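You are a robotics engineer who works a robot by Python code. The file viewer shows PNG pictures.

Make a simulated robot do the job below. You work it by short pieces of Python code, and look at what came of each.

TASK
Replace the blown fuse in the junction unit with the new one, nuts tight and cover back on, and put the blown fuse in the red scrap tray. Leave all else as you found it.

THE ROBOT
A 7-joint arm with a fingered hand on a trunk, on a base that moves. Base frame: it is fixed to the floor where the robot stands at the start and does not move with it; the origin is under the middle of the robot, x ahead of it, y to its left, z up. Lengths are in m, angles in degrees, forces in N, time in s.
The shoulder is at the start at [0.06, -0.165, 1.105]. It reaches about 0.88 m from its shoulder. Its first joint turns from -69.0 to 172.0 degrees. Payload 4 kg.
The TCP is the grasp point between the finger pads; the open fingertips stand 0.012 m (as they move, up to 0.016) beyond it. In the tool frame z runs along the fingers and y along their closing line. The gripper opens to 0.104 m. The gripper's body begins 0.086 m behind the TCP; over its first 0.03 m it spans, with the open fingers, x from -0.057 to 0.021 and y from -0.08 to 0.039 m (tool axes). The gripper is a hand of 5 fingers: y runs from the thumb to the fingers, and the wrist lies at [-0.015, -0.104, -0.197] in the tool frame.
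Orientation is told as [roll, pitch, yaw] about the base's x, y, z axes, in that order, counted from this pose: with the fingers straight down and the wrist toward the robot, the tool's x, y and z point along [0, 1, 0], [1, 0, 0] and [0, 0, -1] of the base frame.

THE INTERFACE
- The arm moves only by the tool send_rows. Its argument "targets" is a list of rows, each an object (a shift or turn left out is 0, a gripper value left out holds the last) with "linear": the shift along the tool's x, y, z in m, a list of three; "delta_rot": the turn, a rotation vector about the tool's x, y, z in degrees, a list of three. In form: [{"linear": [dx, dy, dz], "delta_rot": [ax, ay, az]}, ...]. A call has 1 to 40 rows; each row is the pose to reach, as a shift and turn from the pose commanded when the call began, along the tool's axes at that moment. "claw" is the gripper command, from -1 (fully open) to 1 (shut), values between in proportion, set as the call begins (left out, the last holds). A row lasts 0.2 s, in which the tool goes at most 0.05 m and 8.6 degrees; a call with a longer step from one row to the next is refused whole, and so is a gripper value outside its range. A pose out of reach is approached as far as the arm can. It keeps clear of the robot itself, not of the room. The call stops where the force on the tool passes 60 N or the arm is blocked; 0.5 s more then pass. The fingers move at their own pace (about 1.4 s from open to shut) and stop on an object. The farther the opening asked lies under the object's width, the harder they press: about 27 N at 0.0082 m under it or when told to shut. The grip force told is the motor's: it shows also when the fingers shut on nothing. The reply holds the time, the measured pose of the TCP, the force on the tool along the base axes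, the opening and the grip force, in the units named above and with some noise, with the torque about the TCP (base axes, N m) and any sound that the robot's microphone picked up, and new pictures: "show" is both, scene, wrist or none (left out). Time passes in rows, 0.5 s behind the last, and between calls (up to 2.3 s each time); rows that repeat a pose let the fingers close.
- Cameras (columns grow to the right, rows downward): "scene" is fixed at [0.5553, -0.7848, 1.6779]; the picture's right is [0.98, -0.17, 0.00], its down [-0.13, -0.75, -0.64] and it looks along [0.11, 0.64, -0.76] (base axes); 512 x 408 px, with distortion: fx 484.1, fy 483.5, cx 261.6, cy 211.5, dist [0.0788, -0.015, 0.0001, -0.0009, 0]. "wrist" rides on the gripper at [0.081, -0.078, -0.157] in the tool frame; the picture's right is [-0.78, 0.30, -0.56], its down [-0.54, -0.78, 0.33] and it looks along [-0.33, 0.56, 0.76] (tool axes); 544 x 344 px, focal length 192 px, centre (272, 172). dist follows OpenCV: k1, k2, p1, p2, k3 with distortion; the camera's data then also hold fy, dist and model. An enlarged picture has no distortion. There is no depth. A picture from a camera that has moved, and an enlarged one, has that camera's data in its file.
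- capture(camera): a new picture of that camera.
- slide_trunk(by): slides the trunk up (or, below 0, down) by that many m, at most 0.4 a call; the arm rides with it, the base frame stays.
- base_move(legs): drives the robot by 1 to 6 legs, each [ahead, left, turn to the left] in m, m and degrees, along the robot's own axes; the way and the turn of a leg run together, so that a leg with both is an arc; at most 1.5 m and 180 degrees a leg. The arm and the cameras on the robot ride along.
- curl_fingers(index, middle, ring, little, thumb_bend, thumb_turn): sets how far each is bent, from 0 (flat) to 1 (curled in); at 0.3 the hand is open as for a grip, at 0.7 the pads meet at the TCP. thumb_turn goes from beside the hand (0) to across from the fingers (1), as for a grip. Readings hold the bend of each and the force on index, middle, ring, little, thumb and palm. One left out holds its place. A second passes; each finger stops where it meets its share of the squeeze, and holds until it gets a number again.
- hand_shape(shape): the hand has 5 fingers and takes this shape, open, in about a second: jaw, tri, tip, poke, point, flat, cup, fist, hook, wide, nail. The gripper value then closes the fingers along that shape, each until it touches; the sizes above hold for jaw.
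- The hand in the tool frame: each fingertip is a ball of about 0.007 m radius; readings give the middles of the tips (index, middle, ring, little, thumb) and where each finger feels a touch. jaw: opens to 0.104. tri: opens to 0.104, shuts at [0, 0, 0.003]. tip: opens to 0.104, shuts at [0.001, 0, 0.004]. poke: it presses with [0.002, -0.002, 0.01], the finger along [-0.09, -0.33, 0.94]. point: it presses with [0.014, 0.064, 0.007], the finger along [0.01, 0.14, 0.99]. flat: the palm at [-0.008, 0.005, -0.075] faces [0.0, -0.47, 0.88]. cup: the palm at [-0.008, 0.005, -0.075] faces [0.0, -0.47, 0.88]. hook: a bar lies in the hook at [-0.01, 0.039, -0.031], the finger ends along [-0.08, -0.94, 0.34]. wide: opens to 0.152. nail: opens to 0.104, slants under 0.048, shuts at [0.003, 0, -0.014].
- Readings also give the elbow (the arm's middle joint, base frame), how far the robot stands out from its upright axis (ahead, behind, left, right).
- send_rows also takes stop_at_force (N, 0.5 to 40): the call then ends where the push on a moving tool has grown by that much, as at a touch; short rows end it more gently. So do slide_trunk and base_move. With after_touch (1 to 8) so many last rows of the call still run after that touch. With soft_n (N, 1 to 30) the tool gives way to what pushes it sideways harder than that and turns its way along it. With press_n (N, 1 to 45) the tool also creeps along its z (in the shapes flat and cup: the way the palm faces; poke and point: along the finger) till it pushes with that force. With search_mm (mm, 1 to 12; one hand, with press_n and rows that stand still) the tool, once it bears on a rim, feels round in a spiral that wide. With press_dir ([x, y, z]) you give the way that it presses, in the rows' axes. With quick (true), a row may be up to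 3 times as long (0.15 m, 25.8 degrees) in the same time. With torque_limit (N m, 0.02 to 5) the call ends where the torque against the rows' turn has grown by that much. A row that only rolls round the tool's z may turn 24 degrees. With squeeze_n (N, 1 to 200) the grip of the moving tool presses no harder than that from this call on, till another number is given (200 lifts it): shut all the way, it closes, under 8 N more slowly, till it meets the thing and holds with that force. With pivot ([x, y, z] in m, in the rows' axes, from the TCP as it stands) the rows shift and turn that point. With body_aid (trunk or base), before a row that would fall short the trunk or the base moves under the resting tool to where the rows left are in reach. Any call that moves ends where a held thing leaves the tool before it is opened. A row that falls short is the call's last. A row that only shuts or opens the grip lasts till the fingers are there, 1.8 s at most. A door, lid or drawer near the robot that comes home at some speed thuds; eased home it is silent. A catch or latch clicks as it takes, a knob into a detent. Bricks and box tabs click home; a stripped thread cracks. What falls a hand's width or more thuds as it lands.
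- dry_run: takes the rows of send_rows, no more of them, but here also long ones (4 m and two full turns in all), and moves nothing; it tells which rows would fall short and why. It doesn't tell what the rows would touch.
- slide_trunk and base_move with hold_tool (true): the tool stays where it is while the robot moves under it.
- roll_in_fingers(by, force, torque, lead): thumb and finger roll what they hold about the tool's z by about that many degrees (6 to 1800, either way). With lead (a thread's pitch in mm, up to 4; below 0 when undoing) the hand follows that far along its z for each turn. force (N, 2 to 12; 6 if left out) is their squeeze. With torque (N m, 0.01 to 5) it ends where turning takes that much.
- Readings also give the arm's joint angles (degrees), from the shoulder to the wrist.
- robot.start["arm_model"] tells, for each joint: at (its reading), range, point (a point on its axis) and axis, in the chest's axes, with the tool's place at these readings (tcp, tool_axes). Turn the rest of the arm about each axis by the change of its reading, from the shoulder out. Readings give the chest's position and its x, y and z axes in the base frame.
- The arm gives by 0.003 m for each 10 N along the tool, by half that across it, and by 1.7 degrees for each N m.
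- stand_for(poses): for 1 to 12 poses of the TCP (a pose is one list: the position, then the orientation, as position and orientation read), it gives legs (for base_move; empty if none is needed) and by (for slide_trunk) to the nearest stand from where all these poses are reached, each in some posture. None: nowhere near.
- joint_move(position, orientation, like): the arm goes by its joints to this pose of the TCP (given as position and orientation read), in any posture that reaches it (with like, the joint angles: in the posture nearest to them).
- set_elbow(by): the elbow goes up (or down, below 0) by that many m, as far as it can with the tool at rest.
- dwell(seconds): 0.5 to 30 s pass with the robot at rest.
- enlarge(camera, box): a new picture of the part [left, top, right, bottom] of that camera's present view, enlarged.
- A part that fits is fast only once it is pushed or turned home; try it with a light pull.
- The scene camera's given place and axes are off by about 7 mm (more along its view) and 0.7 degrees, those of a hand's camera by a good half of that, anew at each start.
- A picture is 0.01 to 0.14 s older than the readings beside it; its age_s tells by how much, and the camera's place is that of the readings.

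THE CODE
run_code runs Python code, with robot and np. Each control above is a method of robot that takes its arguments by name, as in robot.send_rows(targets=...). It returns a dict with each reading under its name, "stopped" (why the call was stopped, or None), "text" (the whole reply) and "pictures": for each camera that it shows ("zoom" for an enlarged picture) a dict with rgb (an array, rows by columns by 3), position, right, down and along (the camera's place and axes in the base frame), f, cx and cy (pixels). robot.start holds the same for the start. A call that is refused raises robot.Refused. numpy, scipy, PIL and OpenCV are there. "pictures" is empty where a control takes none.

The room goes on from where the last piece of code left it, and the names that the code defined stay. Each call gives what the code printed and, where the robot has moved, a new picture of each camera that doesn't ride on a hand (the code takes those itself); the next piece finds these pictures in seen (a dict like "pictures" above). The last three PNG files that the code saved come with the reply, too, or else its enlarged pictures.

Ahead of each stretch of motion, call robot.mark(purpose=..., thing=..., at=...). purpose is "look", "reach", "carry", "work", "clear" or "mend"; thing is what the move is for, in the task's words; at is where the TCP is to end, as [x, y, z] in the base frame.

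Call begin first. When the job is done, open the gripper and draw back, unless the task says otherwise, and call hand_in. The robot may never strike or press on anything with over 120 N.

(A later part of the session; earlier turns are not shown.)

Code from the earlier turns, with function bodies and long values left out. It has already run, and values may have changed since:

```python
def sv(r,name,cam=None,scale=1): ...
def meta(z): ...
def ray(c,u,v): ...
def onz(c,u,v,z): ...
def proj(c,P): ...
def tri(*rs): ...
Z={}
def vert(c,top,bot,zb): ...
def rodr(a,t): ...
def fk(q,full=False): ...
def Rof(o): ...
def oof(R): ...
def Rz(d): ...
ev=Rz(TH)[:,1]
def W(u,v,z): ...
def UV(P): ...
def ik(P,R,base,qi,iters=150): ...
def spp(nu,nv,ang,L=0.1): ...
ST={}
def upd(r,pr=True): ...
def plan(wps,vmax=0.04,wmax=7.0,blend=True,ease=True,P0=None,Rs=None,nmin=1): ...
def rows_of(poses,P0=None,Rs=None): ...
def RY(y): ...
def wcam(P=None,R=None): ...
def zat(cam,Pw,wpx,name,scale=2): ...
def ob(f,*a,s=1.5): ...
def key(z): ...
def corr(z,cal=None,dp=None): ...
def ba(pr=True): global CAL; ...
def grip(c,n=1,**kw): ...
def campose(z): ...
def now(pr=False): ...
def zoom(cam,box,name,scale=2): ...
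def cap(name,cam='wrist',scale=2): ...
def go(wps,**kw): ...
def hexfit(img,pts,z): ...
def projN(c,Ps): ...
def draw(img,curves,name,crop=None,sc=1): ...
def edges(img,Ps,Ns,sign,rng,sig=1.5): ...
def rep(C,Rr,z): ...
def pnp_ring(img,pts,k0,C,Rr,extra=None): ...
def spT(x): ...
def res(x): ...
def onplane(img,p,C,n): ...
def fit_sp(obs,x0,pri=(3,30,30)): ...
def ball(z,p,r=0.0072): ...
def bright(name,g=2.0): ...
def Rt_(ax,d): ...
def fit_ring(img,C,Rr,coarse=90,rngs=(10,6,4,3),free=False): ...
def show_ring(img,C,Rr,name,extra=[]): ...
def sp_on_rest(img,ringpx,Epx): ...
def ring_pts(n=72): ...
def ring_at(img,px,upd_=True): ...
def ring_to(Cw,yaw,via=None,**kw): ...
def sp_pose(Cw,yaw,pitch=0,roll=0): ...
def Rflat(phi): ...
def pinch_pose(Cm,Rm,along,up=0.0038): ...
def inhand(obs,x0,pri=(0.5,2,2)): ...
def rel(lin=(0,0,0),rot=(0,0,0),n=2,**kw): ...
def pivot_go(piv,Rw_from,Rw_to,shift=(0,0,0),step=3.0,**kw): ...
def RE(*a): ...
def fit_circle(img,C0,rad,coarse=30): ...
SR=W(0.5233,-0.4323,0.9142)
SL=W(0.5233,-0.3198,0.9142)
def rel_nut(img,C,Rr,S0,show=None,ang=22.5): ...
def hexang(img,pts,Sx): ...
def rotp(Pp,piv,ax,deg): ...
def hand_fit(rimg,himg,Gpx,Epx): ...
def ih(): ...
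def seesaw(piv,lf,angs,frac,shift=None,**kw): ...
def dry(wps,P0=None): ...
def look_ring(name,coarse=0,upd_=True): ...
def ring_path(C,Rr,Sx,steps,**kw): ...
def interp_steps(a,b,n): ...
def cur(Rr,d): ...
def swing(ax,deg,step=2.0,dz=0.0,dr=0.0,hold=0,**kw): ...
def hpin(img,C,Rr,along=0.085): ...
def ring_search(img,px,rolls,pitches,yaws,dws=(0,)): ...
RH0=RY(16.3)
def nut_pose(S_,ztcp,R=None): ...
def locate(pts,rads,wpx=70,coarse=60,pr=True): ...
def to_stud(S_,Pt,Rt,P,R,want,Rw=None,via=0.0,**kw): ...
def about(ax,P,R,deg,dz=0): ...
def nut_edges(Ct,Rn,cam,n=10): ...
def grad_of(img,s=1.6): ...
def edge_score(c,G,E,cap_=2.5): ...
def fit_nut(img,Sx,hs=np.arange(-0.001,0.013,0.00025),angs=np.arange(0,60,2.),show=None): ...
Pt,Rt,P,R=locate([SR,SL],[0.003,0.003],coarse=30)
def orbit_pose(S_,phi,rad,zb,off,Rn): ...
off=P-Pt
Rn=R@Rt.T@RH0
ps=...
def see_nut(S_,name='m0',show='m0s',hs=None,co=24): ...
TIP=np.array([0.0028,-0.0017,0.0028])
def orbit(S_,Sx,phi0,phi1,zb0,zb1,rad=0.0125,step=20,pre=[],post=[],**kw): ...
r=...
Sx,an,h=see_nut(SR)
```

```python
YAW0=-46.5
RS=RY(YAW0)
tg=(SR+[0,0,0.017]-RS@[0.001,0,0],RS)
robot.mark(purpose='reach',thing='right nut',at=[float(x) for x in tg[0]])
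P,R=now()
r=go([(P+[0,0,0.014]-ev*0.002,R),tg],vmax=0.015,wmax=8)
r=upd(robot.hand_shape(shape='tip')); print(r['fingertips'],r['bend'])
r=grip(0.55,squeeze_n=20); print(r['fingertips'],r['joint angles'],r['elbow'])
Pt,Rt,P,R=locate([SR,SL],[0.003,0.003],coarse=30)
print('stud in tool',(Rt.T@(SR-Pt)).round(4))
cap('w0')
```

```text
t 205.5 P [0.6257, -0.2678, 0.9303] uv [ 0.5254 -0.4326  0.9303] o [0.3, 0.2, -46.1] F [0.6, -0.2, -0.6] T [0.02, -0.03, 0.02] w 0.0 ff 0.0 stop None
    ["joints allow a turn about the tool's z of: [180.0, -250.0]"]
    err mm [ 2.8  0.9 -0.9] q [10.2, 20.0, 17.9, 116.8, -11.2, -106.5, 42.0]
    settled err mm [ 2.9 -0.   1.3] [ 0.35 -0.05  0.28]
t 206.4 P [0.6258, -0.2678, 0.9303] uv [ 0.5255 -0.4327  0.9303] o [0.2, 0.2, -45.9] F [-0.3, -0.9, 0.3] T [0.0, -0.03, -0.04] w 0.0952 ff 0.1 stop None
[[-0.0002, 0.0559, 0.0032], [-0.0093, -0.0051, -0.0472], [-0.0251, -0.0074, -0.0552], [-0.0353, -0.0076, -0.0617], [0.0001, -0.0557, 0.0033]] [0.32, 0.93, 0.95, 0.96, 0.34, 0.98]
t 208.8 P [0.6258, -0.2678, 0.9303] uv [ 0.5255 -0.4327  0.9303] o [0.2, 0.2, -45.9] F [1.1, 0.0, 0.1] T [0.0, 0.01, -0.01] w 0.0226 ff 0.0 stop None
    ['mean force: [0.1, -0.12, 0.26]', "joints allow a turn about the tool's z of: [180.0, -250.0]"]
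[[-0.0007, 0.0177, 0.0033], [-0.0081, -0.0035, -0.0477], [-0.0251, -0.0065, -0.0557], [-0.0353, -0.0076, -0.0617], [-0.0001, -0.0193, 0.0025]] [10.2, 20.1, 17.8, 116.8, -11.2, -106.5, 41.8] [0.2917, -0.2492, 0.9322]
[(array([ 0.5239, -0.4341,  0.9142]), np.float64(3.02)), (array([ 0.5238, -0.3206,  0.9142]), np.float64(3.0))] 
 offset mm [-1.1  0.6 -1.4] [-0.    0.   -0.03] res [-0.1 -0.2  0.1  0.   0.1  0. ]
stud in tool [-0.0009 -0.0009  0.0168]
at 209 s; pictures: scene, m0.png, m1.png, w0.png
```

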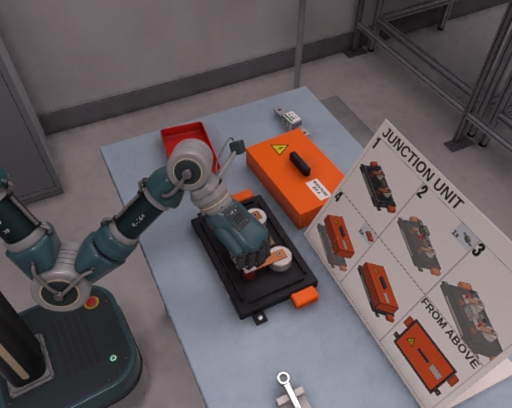

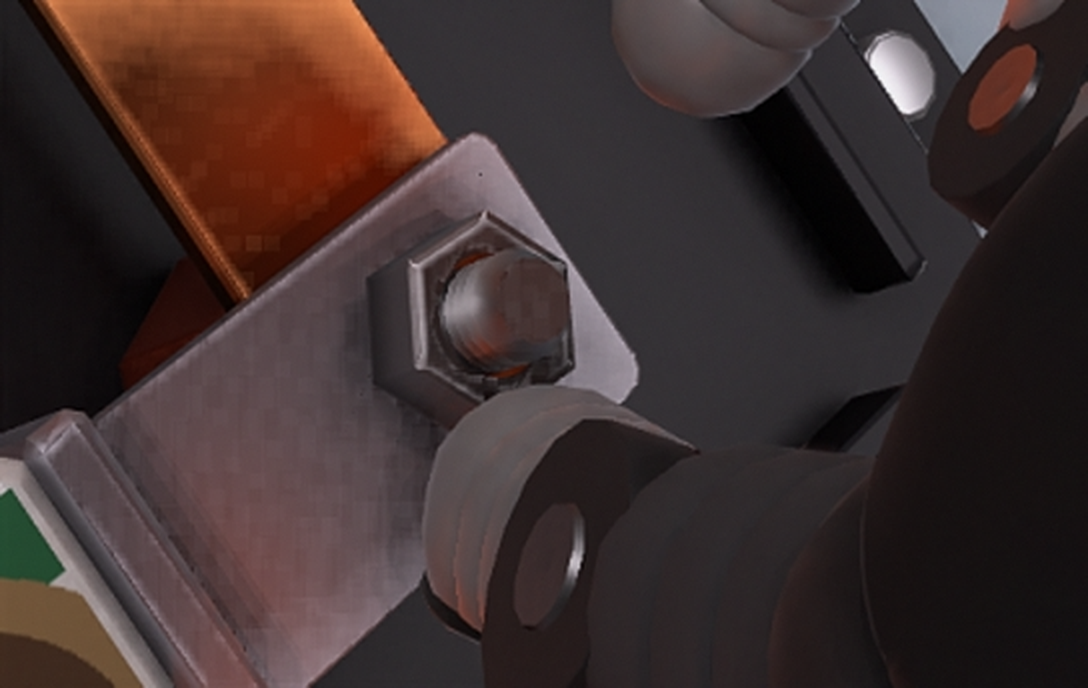

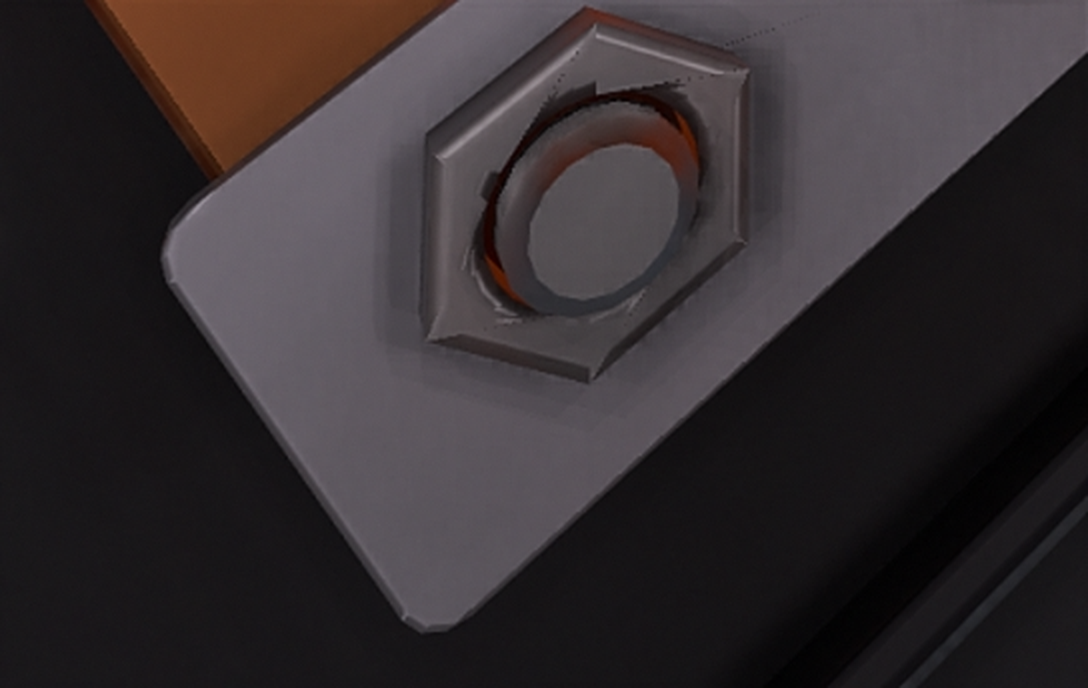

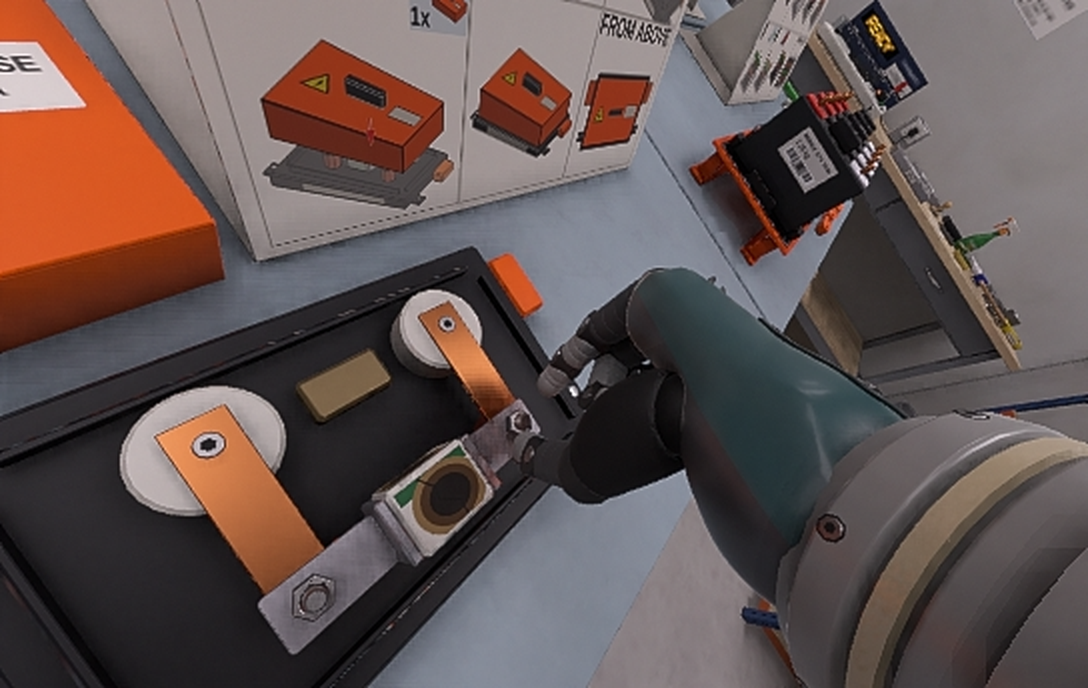

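```python
GRIPT=np.array([0.0003,-0.0003,-0.0008])
robot.mark(purpose='reach',thing='right nut',at=[float(x) for x in SR-RS@GRIPT])
r=to_stud(SR,Pt,Rt,P,R,GRIPT,Rw=RS,via=0.008,vmax=0.007,stop_at_force=3)
Sx,an,h=see_nut(SR,show=None)
r=grip(1,squeeze_n=20); print(r['finger forces'],r['fingertips'][0],r['fingertips'][4])
robot.mark(purpose='work',thing='right nut, unscrew',at=[float(x) for x in ST['P']])
rows=[{'delta_rot':[0,0,-a]} for a in (6,16,28,40,52,60,60,60)]
r=upd(robot.send_rows(targets=rows)); print(r['finger forces'],r['fingertips'][0],r['fingertips'][4])
zat('wrist',SR-[0,0,0.003],70,'m1')
```

```text
t 210.6 P [0.6244, -0.2694, 0.9141] uv [ 0.5237 -0.4338  0.9141] o [-0.2, 0.1, -46.4] F [-0.3, 0.1, 1.9] T [0.02, 0.03, -0.04] w 0.0229 ff 0.1 stop stopped in row 5: the force on the tool changed by as much as was asked; the commanded pose now lies on the row's line, as far along as the tool got
    ['touch: [-, -, -, -, [0.0031, -0.0233, 0.012]]', "joints allow a turn about the tool's z of: [180.0, -250.0]", "stopped in row 5: the force on the tool changed by as much as was asked; the commanded pose now lies on the row's line, as far along as the tool got"]
    err mm [-0.2 -0.3 -0.7] q [8.6, 19.2, 17.6, 115.6, -12.1, -104.1, 43.0]
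stud [ 0.5242 -0.4305  0.9142] 3.03 in tool [ 0.0019 -0.0016  0.0006]
nut corners 45.0, risen 2.80 mm, score 16.7
t 212.0 P [0.6249, -0.2686, 0.9164] uv [ 0.5244 -0.4332  0.9164] o [-0.1, 0.0, -46.4] F [-1.7, 1.6, 4.8] T [-0.03, 0.01, -0.02] w 0.0043 ff 4.7 stop None
    ['mean force: [-0.43, 0.58, 2.77]', 'touch: [[0.0, 0.0056, 0.0072], -, -, -, [-0.0004, -0.0072, 0.0066]]', "joints allow a turn about the tool's z of: [180.0, -250.0]"]
[4.7, 0.0, 0.0, 0.0, 6.0, 0.0] [0.0018, 0.009, 0.0033] [0.0007, -0.0105, 0.0037]
t 214.1 P [0.6234, -0.2656, 0.9172] uv [ 0.5238 -0.4299  0.9172] o [-0.2, 0.1, 13.9] F [-1.8, 4.4, 5.5] T [0.08, -0.01, 0.03] w 0.0018 ff 20.1 stop None
    ['mean force: [-1.57, 3.22, 5.91]', 'touch: [[-0.0024, 0.0065, 0.0099], -, -, -, [-0.0004, -0.004, 0.0089]]', "joints allow a turn about the tool's z of: [240.0, -190.0]"]
[16.2, 0.0, 0.0, 0.0, 16.3, 0.0] [0.0025, 0.0049, 0.0032] [0.0029, -0.0056, 0.0025]
at 214 s; pictures: scene, m0.png, m1.png
```

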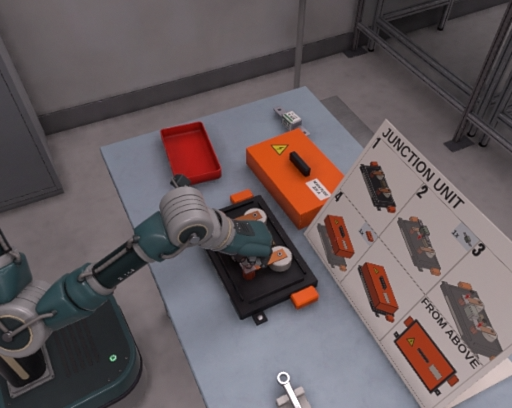

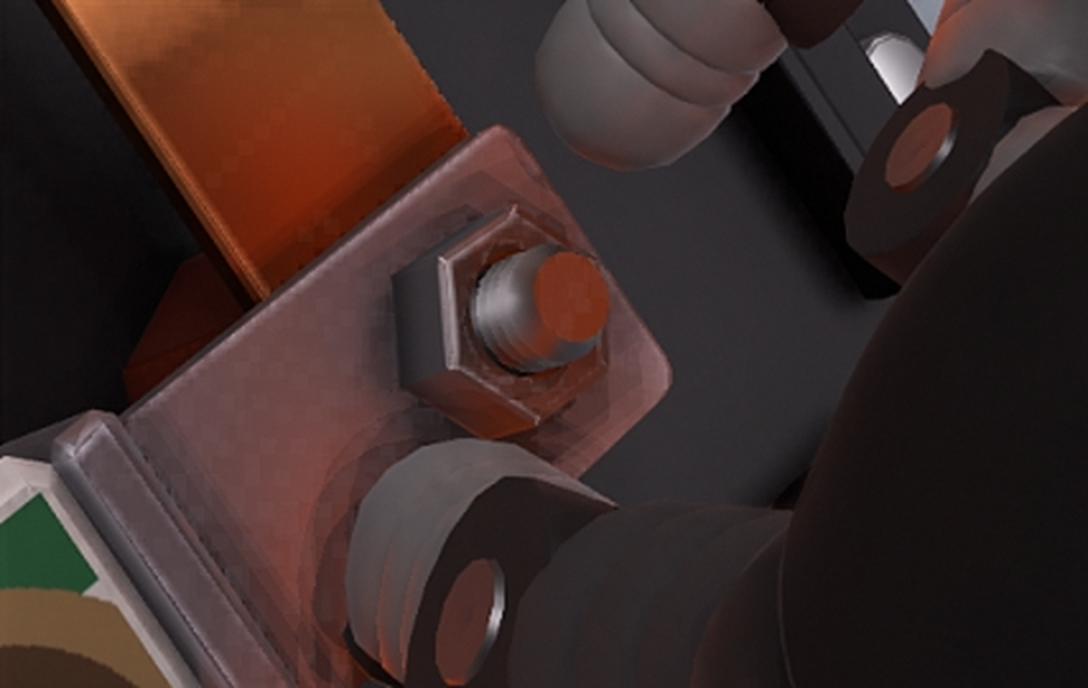

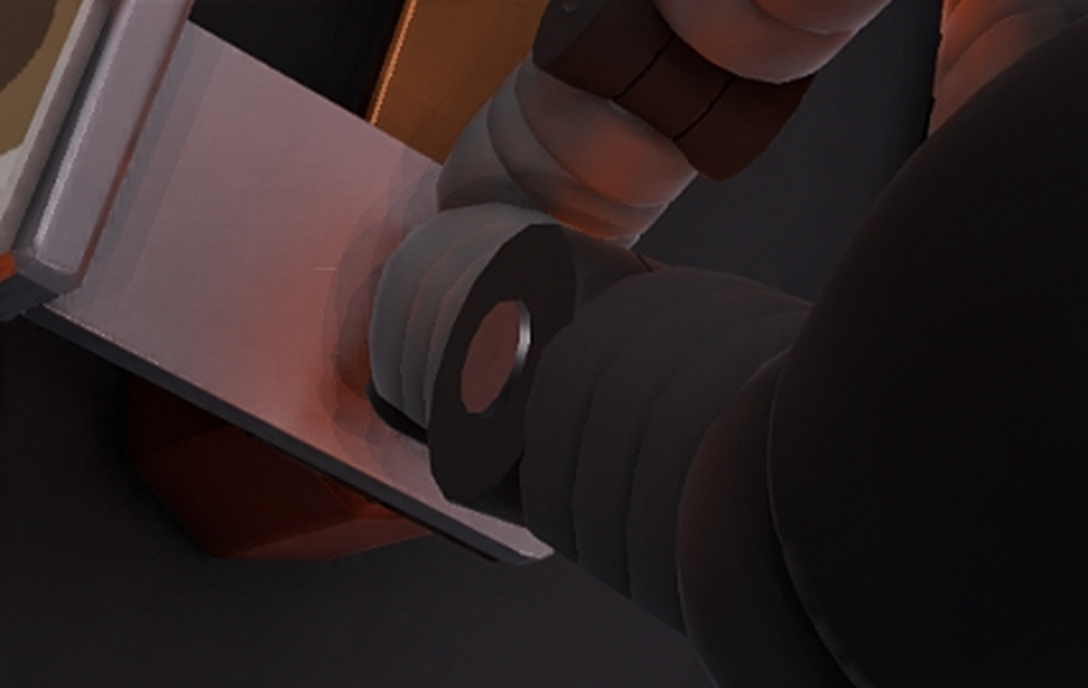

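```python
robot.mark(purpose='mend',thing='right nut, let go',at=[float(x) for x in ST['P']+[0,0,0.014]])
r=upd(robot.send_rows(targets=[{'linear':[0,0,0]},{'linear':[0,0,-0.003]},{'linear':[0,0,-0.009]},{'linear':[0,0,-0.014]}],claw=0.4))
Sx,an,h=see_nut(SR,co=30)
zat('wrist',SR-[0,0,0.003],40,'m1')
```

```text
t 217.0 P [0.6243, -0.2677, 0.9272] uv [ 0.5241 -0.4322  0.9272] o [-0.1, 0.2, 13.9] F [0.2, 0.0, 0.3] T [-0.01, 0.01, 0.02] w 0.0316 ff 0.1 stop None
    ["joints allow a turn about the tool's z of: [240.0, -190.0]"]
stud [ 0.5231 -0.4322  0.9142] 3.03 in tool [-0.0001  0.0002  0.0154]
nut corners 41.0, risen 0.25 mm, score 30.1
at 217 s; pictures: scene, m0.png, m0s.png, m1.png
```

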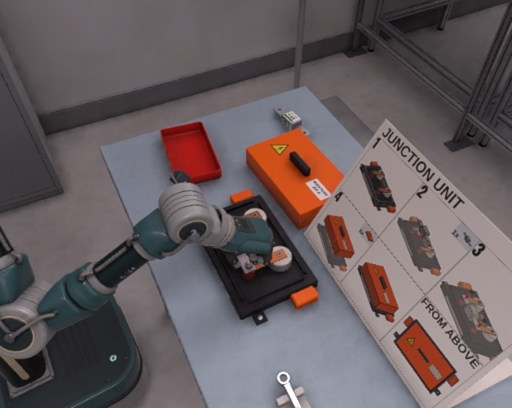

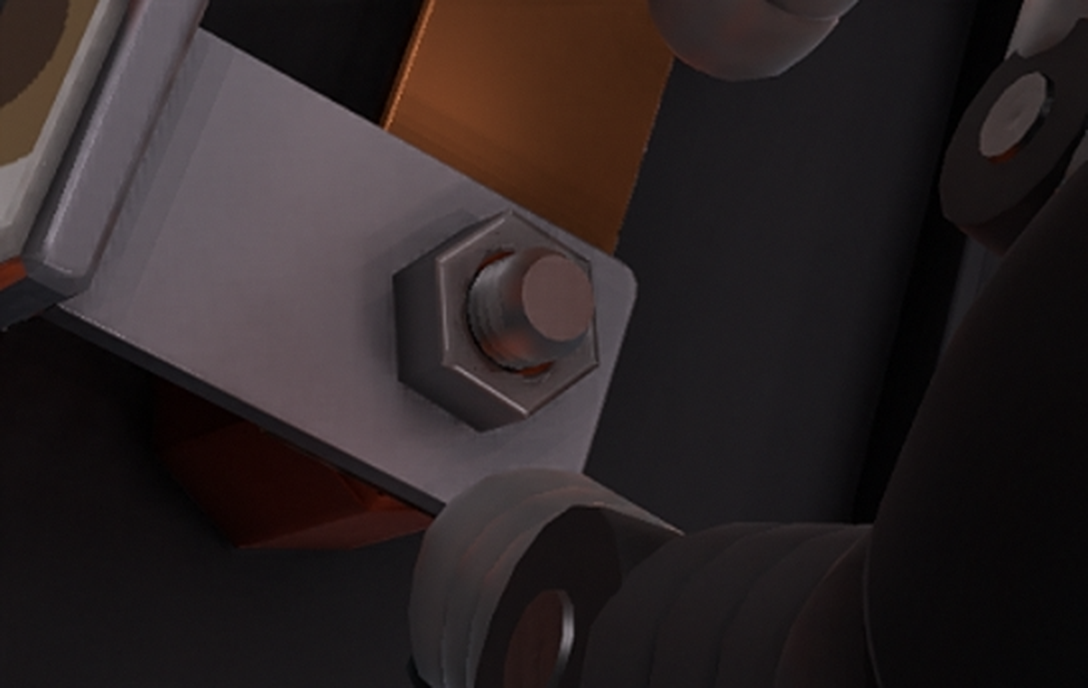

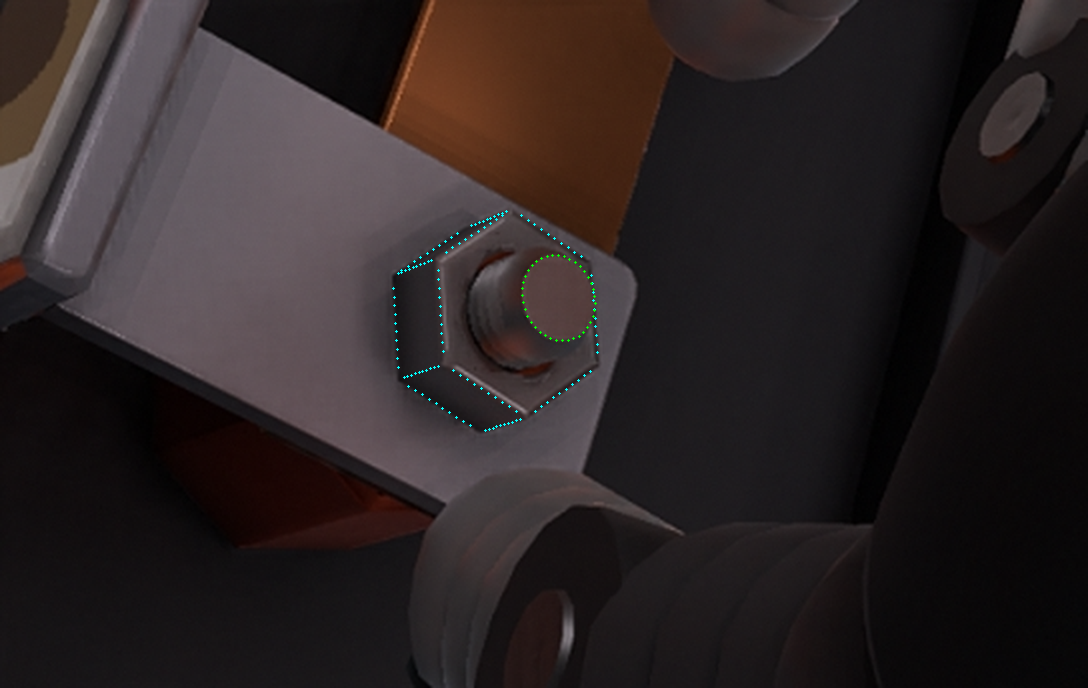

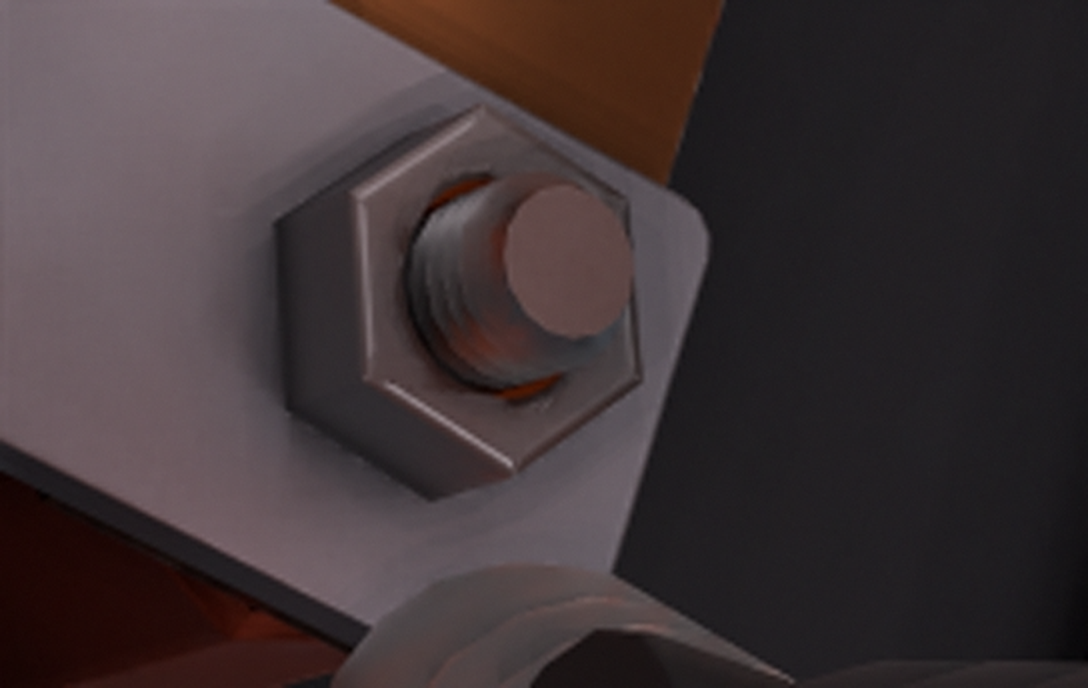

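```python
r=upd(robot.hand_shape(shape='nail'))
RS=RY(-49)
P,R=now()
tg=nut_pose(SR,0.906,RS)
robot.mark(purpose='reach',thing='right nut',at=[float(x) for x in nut_pose(SR,0.896,RS)[0]])
r=go([(nut_pose(SR,0.925,RY(-40))),tg],vmax=0.012,wmax=8,claw=0.58); print(r['fingertips'][0],r['fingertips'][4],r['joint angles'])
Pt,Rt,P,R=locate([SR,SL],[0.003,0.003],coarse=30)
print('stud in tool',(Rt.T@(SR-Pt)).round(4))
```

```text
t 217.9 P [0.6244, -0.2676, 0.927] uv [ 0.5242 -0.4321  0.927 ] o [-0.1, 0.2, 13.9] F [0.2, 0.2, 1.0] T [0.02, 0.02, 0.01] w 0.0913 ff 0.1 stop None
t 220.5 P [0.6223, -0.2695, 0.9047] uv [ 0.5216 -0.4333  0.9047] o [-0.1, 0.1, -49.1] F [-1.1, 0.0, -0.3] T [0.03, 0.03, 0.03] w 0.022 ff 0.0 stop None
    ['touch: [-, -, -, -, [0.0034, -0.0407, -0.0117]]', "joints allow a turn about the tool's z of: [170.0, -250.0]"]
    err mm [ 0.4  0.6 -1.3] q [7.7, 19.6, 16.6, 114.8, -12.7, -104.1, 46.6]
    settled err mm [-0.5  0.  -1.4] [ 0.06  0.17 -0.2 ]
[0.0014, 0.0179, -0.0141] [0.0024, -0.0195, -0.0154] [7.7, 19.6, 16.6, 114.8, -12.7, -104.1, 46.6]
[(array([ 0.5242, -0.4307,  0.9142]), np.float64(3.04)), (array([ 0.5232, -0.3198,  0.9142]), np.float64(2.97))] 
 offset mm [-0.2 -0.1  2. ] [-0.07 -0.02 -0.31] res [-1.  -0.3 -0.3  0.8  0.3  0.2]
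stud in tool [ 0.0032 -0.0001 -0.0076]
at 221 s; pictures: scene, m0.png, m1.png
```

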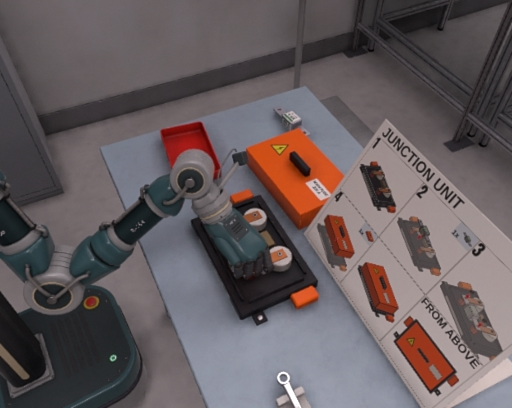

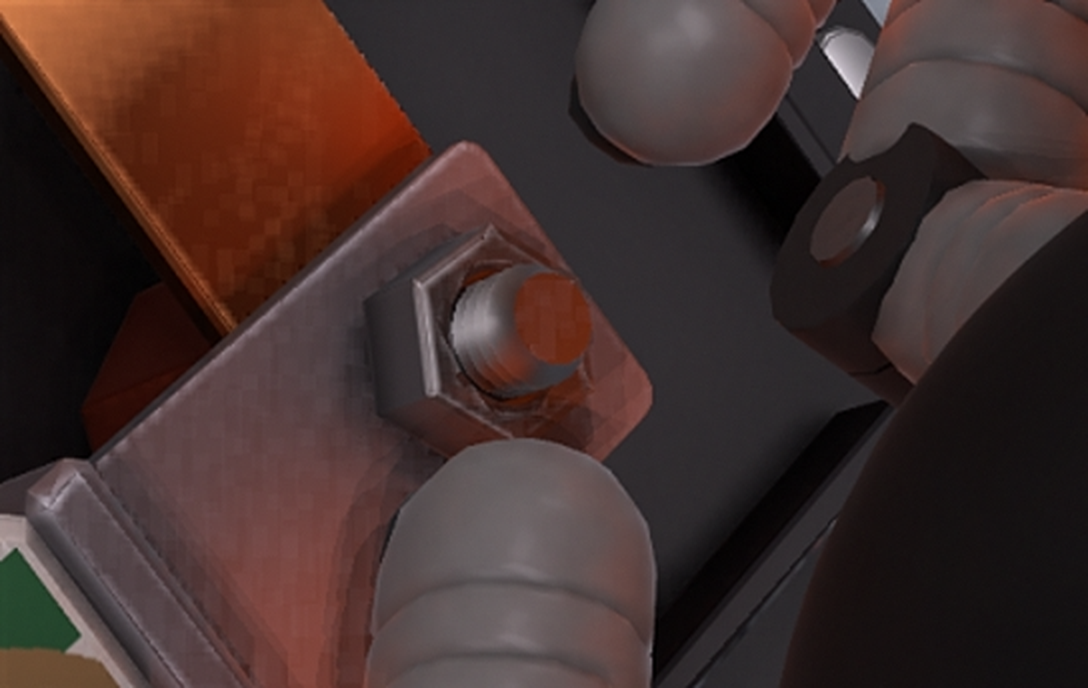

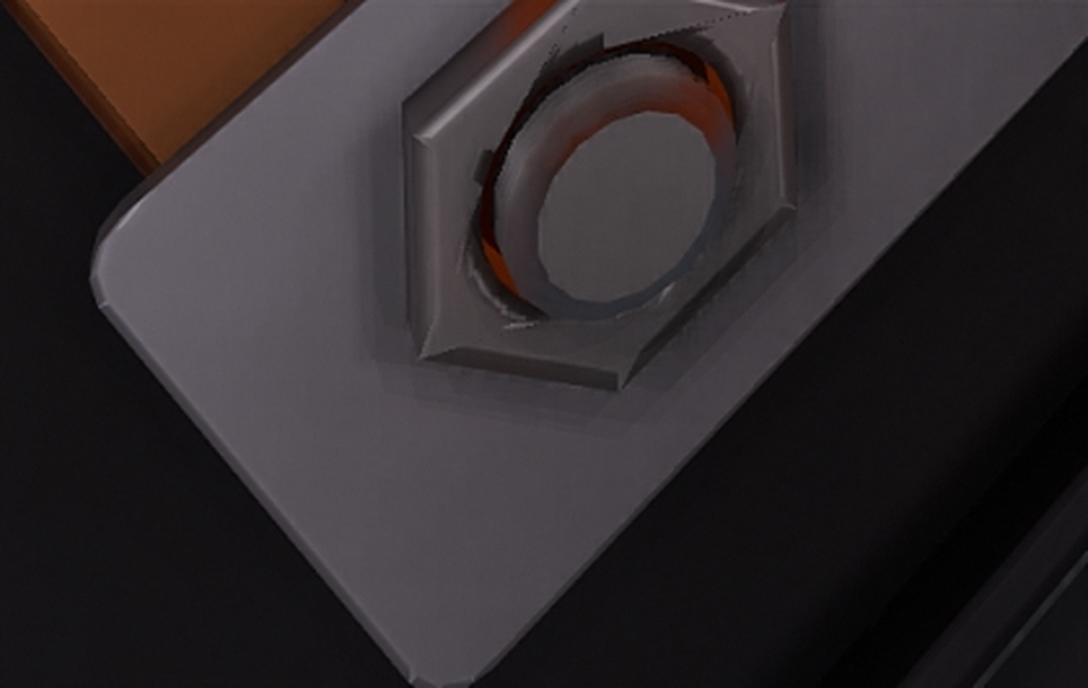

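```python
RS=RY(-25)
P,R=now()
z=Z['m0']; Sx=onz(corr(z),552,320,SR[2]); print(UV(Sx))
w=[nut_pose(Sx,0.9045,RY(-34)),nut_pose(Sx,0.901,RS),nut_pose(Sx,0.8945,RS)]
robot.mark(purpose='reach',thing='right nut',at=[float(x) for x in w[-1][0]])
r=go(w,vmax=0.003,wmax=8,stop_at_force=2.5); print(r['fingertips'][0],r['fingertips'][4])
Sx,an,h=see_nut(SR,co=16)
```

```text
[ 0.5231 -0.4315  0.9142]
t 222.6 P [0.6235, -0.2696, 0.8959] uv [ 0.5228 -0.4338  0.8959] o [-0.3, 0.0, -25.1] F [0.4, -0.6, 1.0] T [0.0, 0.0, 0.04] w 0.022 ff 0.1 stop None
    ['touch: [[0.0026, 0.0141, -0.0064], -, -, -, [0.0, -0.0137, -0.0072]]', "joints allow a turn about the tool's z of: [200.0, -230.0]"]
    err mm [1.  0.2 1.4] q [0.3, 23.7, 21.1, 116.8, 4.9, -91.8, 30.3]
    settled err mm [ 0.3 -0.1 -0.4] [-0.16  0.01 -0.27]
[0.0014, 0.0179, -0.0141] [0.0025, -0.0186, -0.0149]
stud [ 0.5239 -0.4312  0.9142] 2.96 in tool [ 0.0033 -0.0004 -0.0201]
nut corners 41.0, risen 0.50 mm, score 21.6
at 223 s; pictures: scene, m0.png, m0s.png
```

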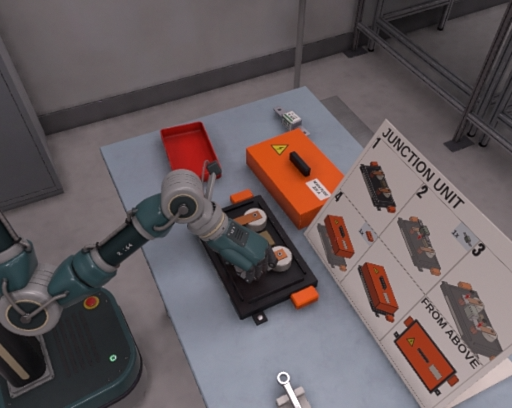

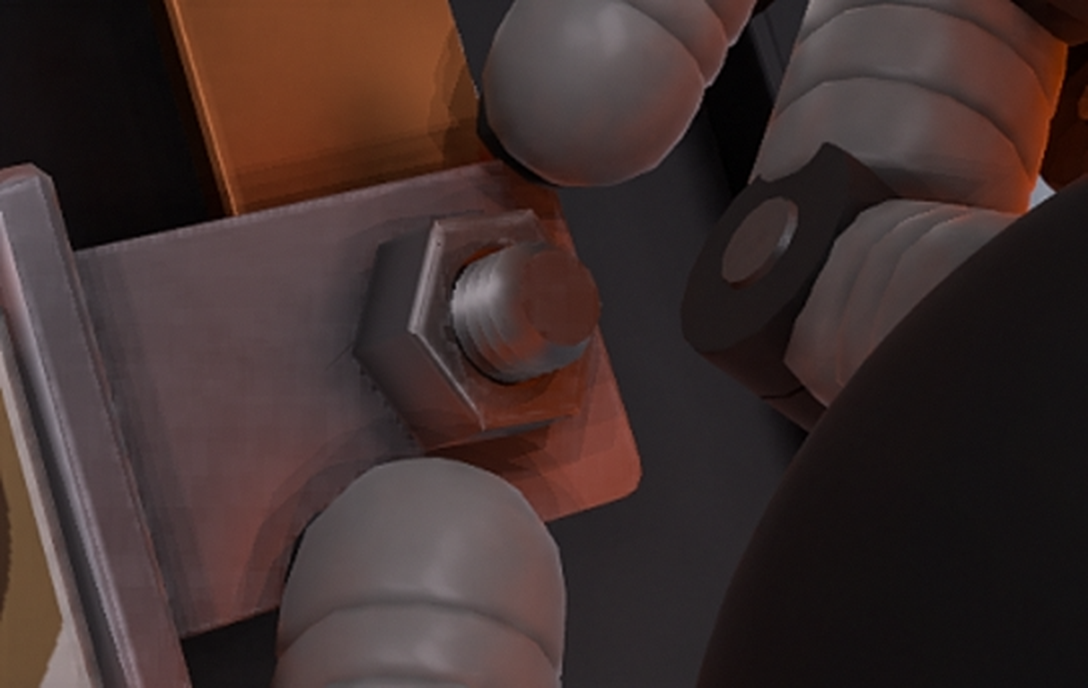

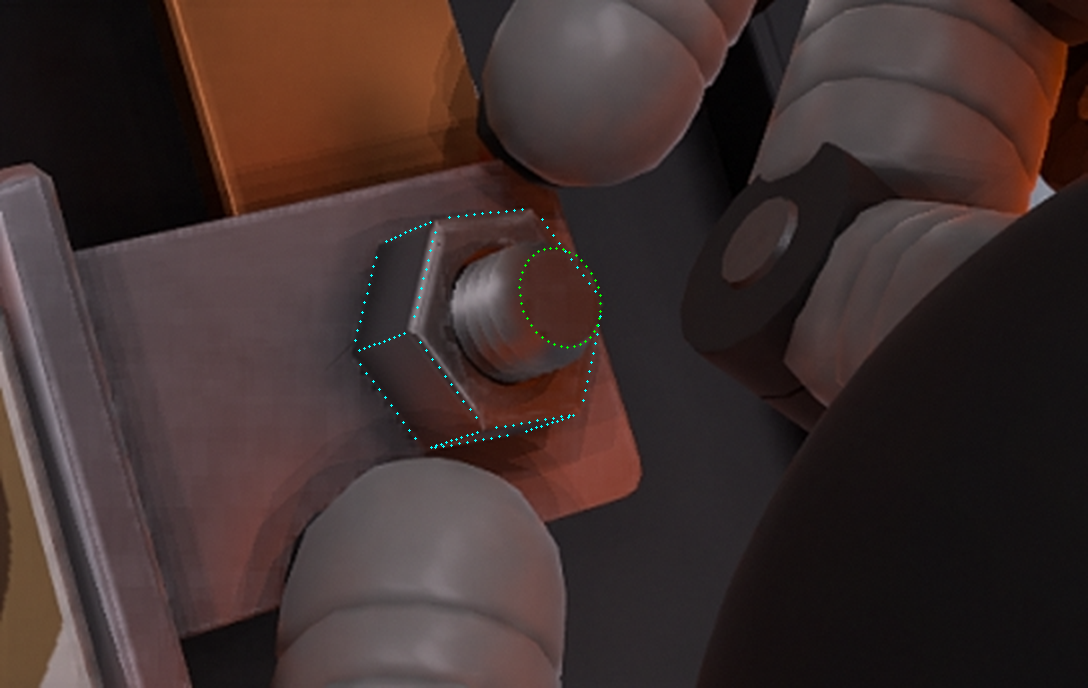

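```python
robot.mark(purpose='work',thing='right nut, unscrew',at=[float(x) for x in ST['P']])
r=upd(robot.send_rows(targets=[{'linear':[0,0,-0.0005]}],claw=1,squeeze_n=10)); print(r['finger forces'],r['fingertips'][0],r['fingertips'][4])
zat('wrist',SR-[0,0,0.003],70,'m1')
PV=[0.003,-0.0005,0]
rows=[{'delta_rot':[0,0,-a]} for a in (4,12,20,28,36,44,52,60,68,75,80,80,80)]
r=upd(robot.send_rows(targets=rows,pivot=PV,torque_limit=0.3)); print(r['finger forces'],r['fingertips'][0],r['fingertips'][4])
zat('wrist',SR-[0,0,0.003],70,'m2')
r=grip(0.6)
Sx,an,h=see_nut(SR,co=24)
```

```text
t 223.3 P [0.6241, -0.2705, 0.8959] uv [ 0.5231 -0.4348  0.8959] o [-0.1, -0.1, -24.7] F [2.3, -1.3, 2.6] T [0.02, 0.0, -0.03] w 0.0159 ff 6.1 stop None
    ['touch: [[0.0051, 0.0071, -0.0096], -, -, -, -]', "joints allow a turn about the tool's z of: [200.0, -230.0]"]
[3.6, 0.0, 0.0, 0.0, 0.0, 0.0] [0.0033, 0.0122, -0.0149] [0.002, -0.0186, -0.015]
t 226.1 P [0.6278, -0.2686, 0.8944] uv [ 0.5272 -0.434   0.8944] o [-0.2, 0.1, 55.3] F [-0.2, -1.8, 2.6] T [0.0, 0.03, 0.01] w 0.0113 ff 9.9 stop None
    ['mean force: [-0.42, -1.35, 2.55]', 'touch: [[0.0028, 0.0066, -0.0102], -, -, -, [0.0029, -0.0085, -0.011]]', "joints allow a turn about the tool's z of: [280.0, -150.0]"]
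[7.8, 0.0, 0.0, 0.0, 9.5, 0.1] [0.0033, 0.0122, -0.0149] [0.0028, -0.0142, -0.0158]
t 227.6 P [0.6273, -0.2679, 0.8937] uv [ 0.5269 -0.4332  0.8937] o [-0.2, -0.1, 55.1] F [-0.3, -0.3, 1.2] T [0.01, -0.02, 0.0] w 0.0227 ff 0.1 stop None
    ['mean force: [-0.31, -0.58, 1.64]', 'touch: [[0.0058, 0.0134, -0.0084], -, -, -, -]', "joints allow a turn about the tool's z of: [280.0, -150.0]"]
stud [ 0.5241 -0.4326  0.9142] 2.97 in tool [ 0.003  -0.0009 -0.0198]
nut corners 57.5, risen 0.50 mm, score 22.0
at 228 s; pictures: scene, m2.png, m0.png, m0s.png
```

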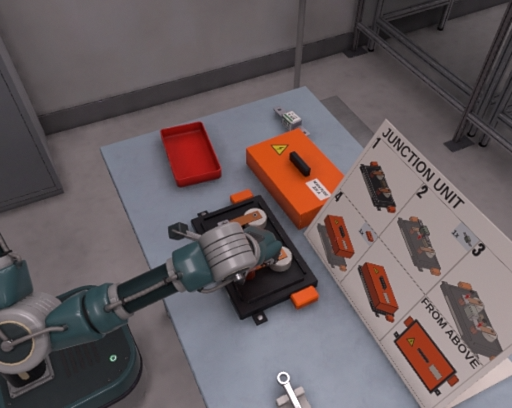

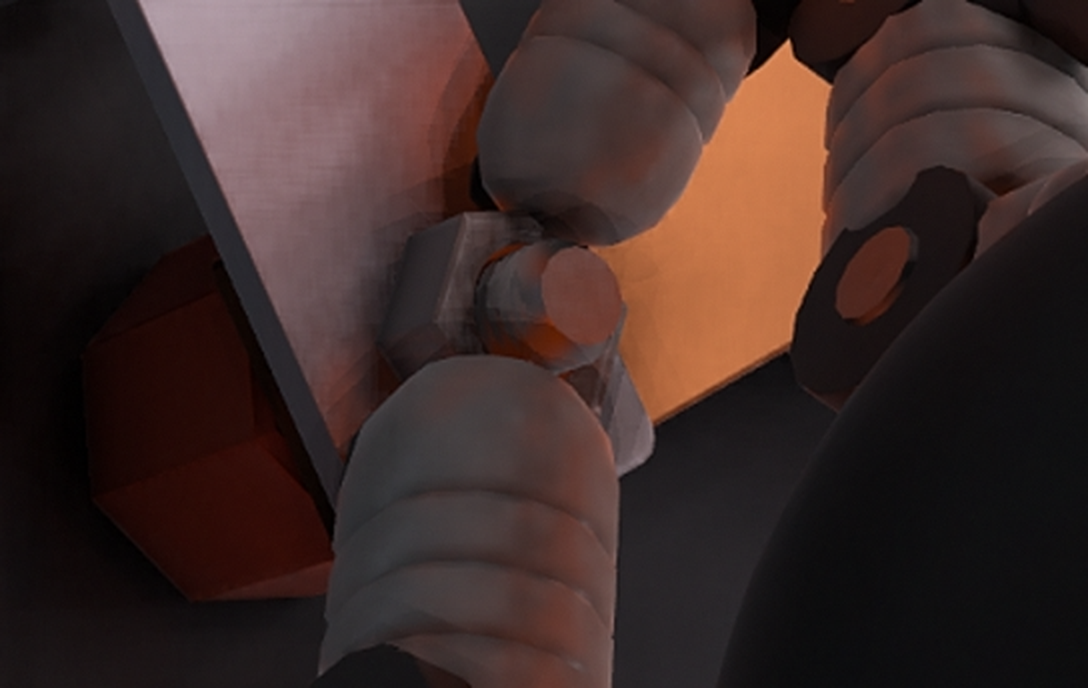

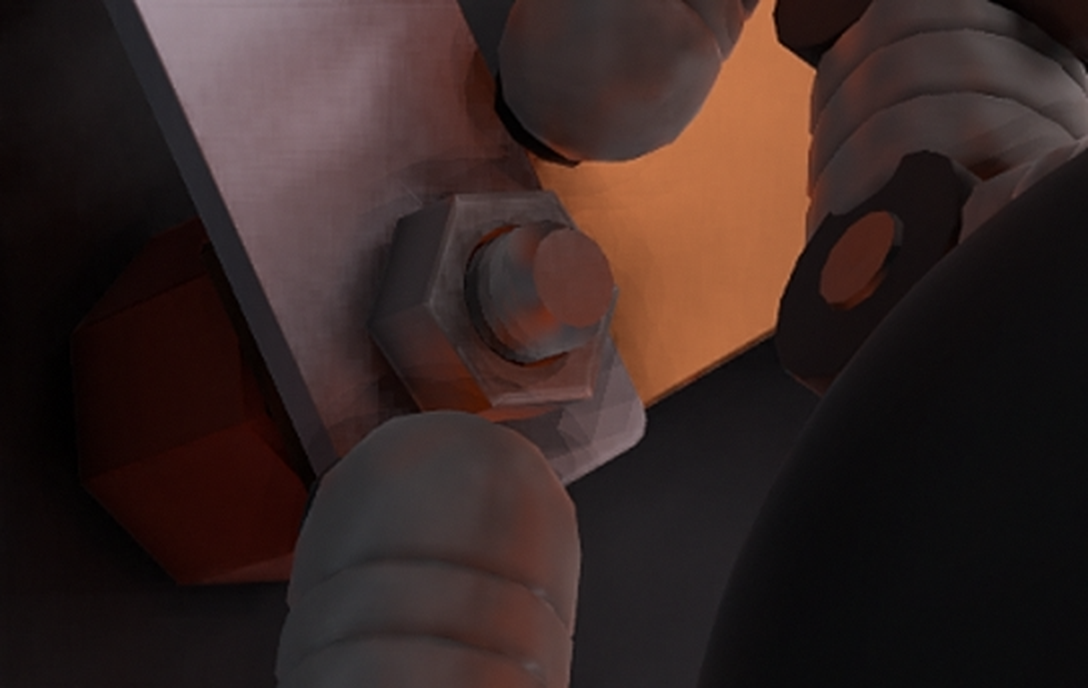

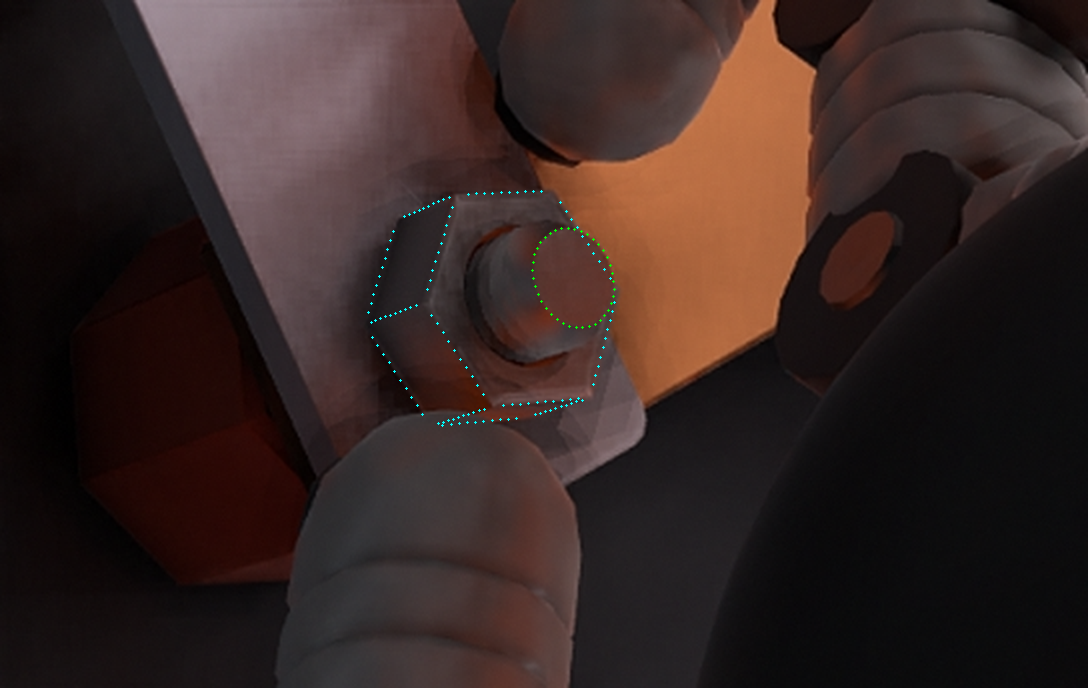

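```python
PITCH=0.00125
def turn_rows(deg,dz,lead_in=1,step=22.0,dxy=(0,0)):
    """deg: + = anticlockwise from above; dz: + = up"""
    n=max(2,int(np.ceil(abs(deg)/step+0.6))); w=np.ones(n); w[0]=0.7; w[-1]=0.7; s=np.cumsum(w)/w.sum()
    rows=[{'linear':[0,0,-0.00001*(i+1)],'delta_rot':[0,0,-np.sign(deg)*0.3*(i+1)]} for i in range(lead_in)]
    return rows+[{'linear':[float(dxy[0]*k),float(dxy[1]*k),float(-dz*k)],'delta_rot':[0,0,float(-deg*k)]} for k in s]
MODE={'quick':False}
def turn(deg,dz=0.0,claw=None,lead_in=1,dxy=(0,0),step=22.0,**kw):
    rows=turn_rows(deg,dz,lead_in,step,dxy)
    if claw is not None: kw['claw']=claw
    try: r=robot.send_rows(targets=rows,pivot=PV,**(dict(kw,quick=True) if MODE['quick'] else kw))
    except robot.Refused as ex:
        print('refused:',ex); MODE['quick']=True; r=robot.send_rows(targets=rows,pivot=PV,quick=True,**kw)
    upd(r,False); ff=r['finger forces']
    print('t%.1f yaw %.0f z %.4f F %s Tz %.2f w %.4f ff %s %s %s'%(r['clock'],r['orientation'][2],r['position'][2],r['wrist_force'],r['torque'][2],r['gripper_width'],ff[0],ff[4],r['stopped'] or ''), [l for l in r['text'].split('\n') if 'sound' in l or 'hear' in l] or '')
    return r
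robot.mark(purpose='work',thing='right nut, unscrew',at=[float(x) for x in ST['P']+[0,0,0.012]])
r=turn(-81,0.001,claw=0.6,lead_in=0)
for k in range(4):
    r=turn(90,PITCH/4,claw=1,lead_in=2,squeeze_n=10)
    if r['stopped'] or r['gripper_width']<0.006: break
    r=turn(-90,0,claw=0.6,lead_in=1)
Sx,an,h=see_nut(SR,co=24); print(r['joint angles'],r['elbow'])
```

```text
t229.1 yaw -26 z 0.8955 F [0.0, 0.5, 0.3] Tz -0.02 w 0.0201 ff 0.2 0.1  
t231.1 yaw 64 z 0.8954 F [-0.9, -0.3, 1.3] Tz -0.04 w 0.0093 ff 6.5 7.8  
t232.8 yaw -26 z 0.8950 F [-0.3, 0.6, 0.1] Tz -0.02 w 0.0217 ff 0.0 0.1  
t234.7 yaw 64 z 0.8946 F [-1.0, 1.5, -1.4] Tz -0.01 w 0.0088 ff 7.8 7.6  
t236.4 yaw -26 z 0.8942 F [0.2, -0.1, -0.1] Tz -0.01 w 0.0218 ff 0.1 0.0  
t238.3 yaw 65 z 0.8955 F [-0.2, 0.0, 0.3] Tz -0.03 w 0.0085 ff 8.2 9.6  
t240.0 yaw -26 z 0.8960 F [-0.3, 0.5, 0.1] Tz 0.00 w 0.0213 ff 0.1 0.0  
t241.9 yaw 64 z 0.8970 F [0.6, 1.7, 0.6] Tz -0.03 w 0.0087 ff 8.8 7.8  
t243.6 yaw -26 z 0.8975 F [0.2, 0.1, 0.9] Tz -0.02 w 0.0217 ff 0.0 0.0  
stud [ 0.5224 -0.4313  0.9142] 3.05 in tool [ 0.0013 -0.0014 -0.0173]
nut corners 24.0, risen 1.45 mm, score 13.5
[-3.0, 33.0, 16.1, 117.0, 10.6, -90.8, 41.1] [0.2443, -0.3339, 0.96]
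at 244 s; pictures: scene, m0.png, m0s.png
```

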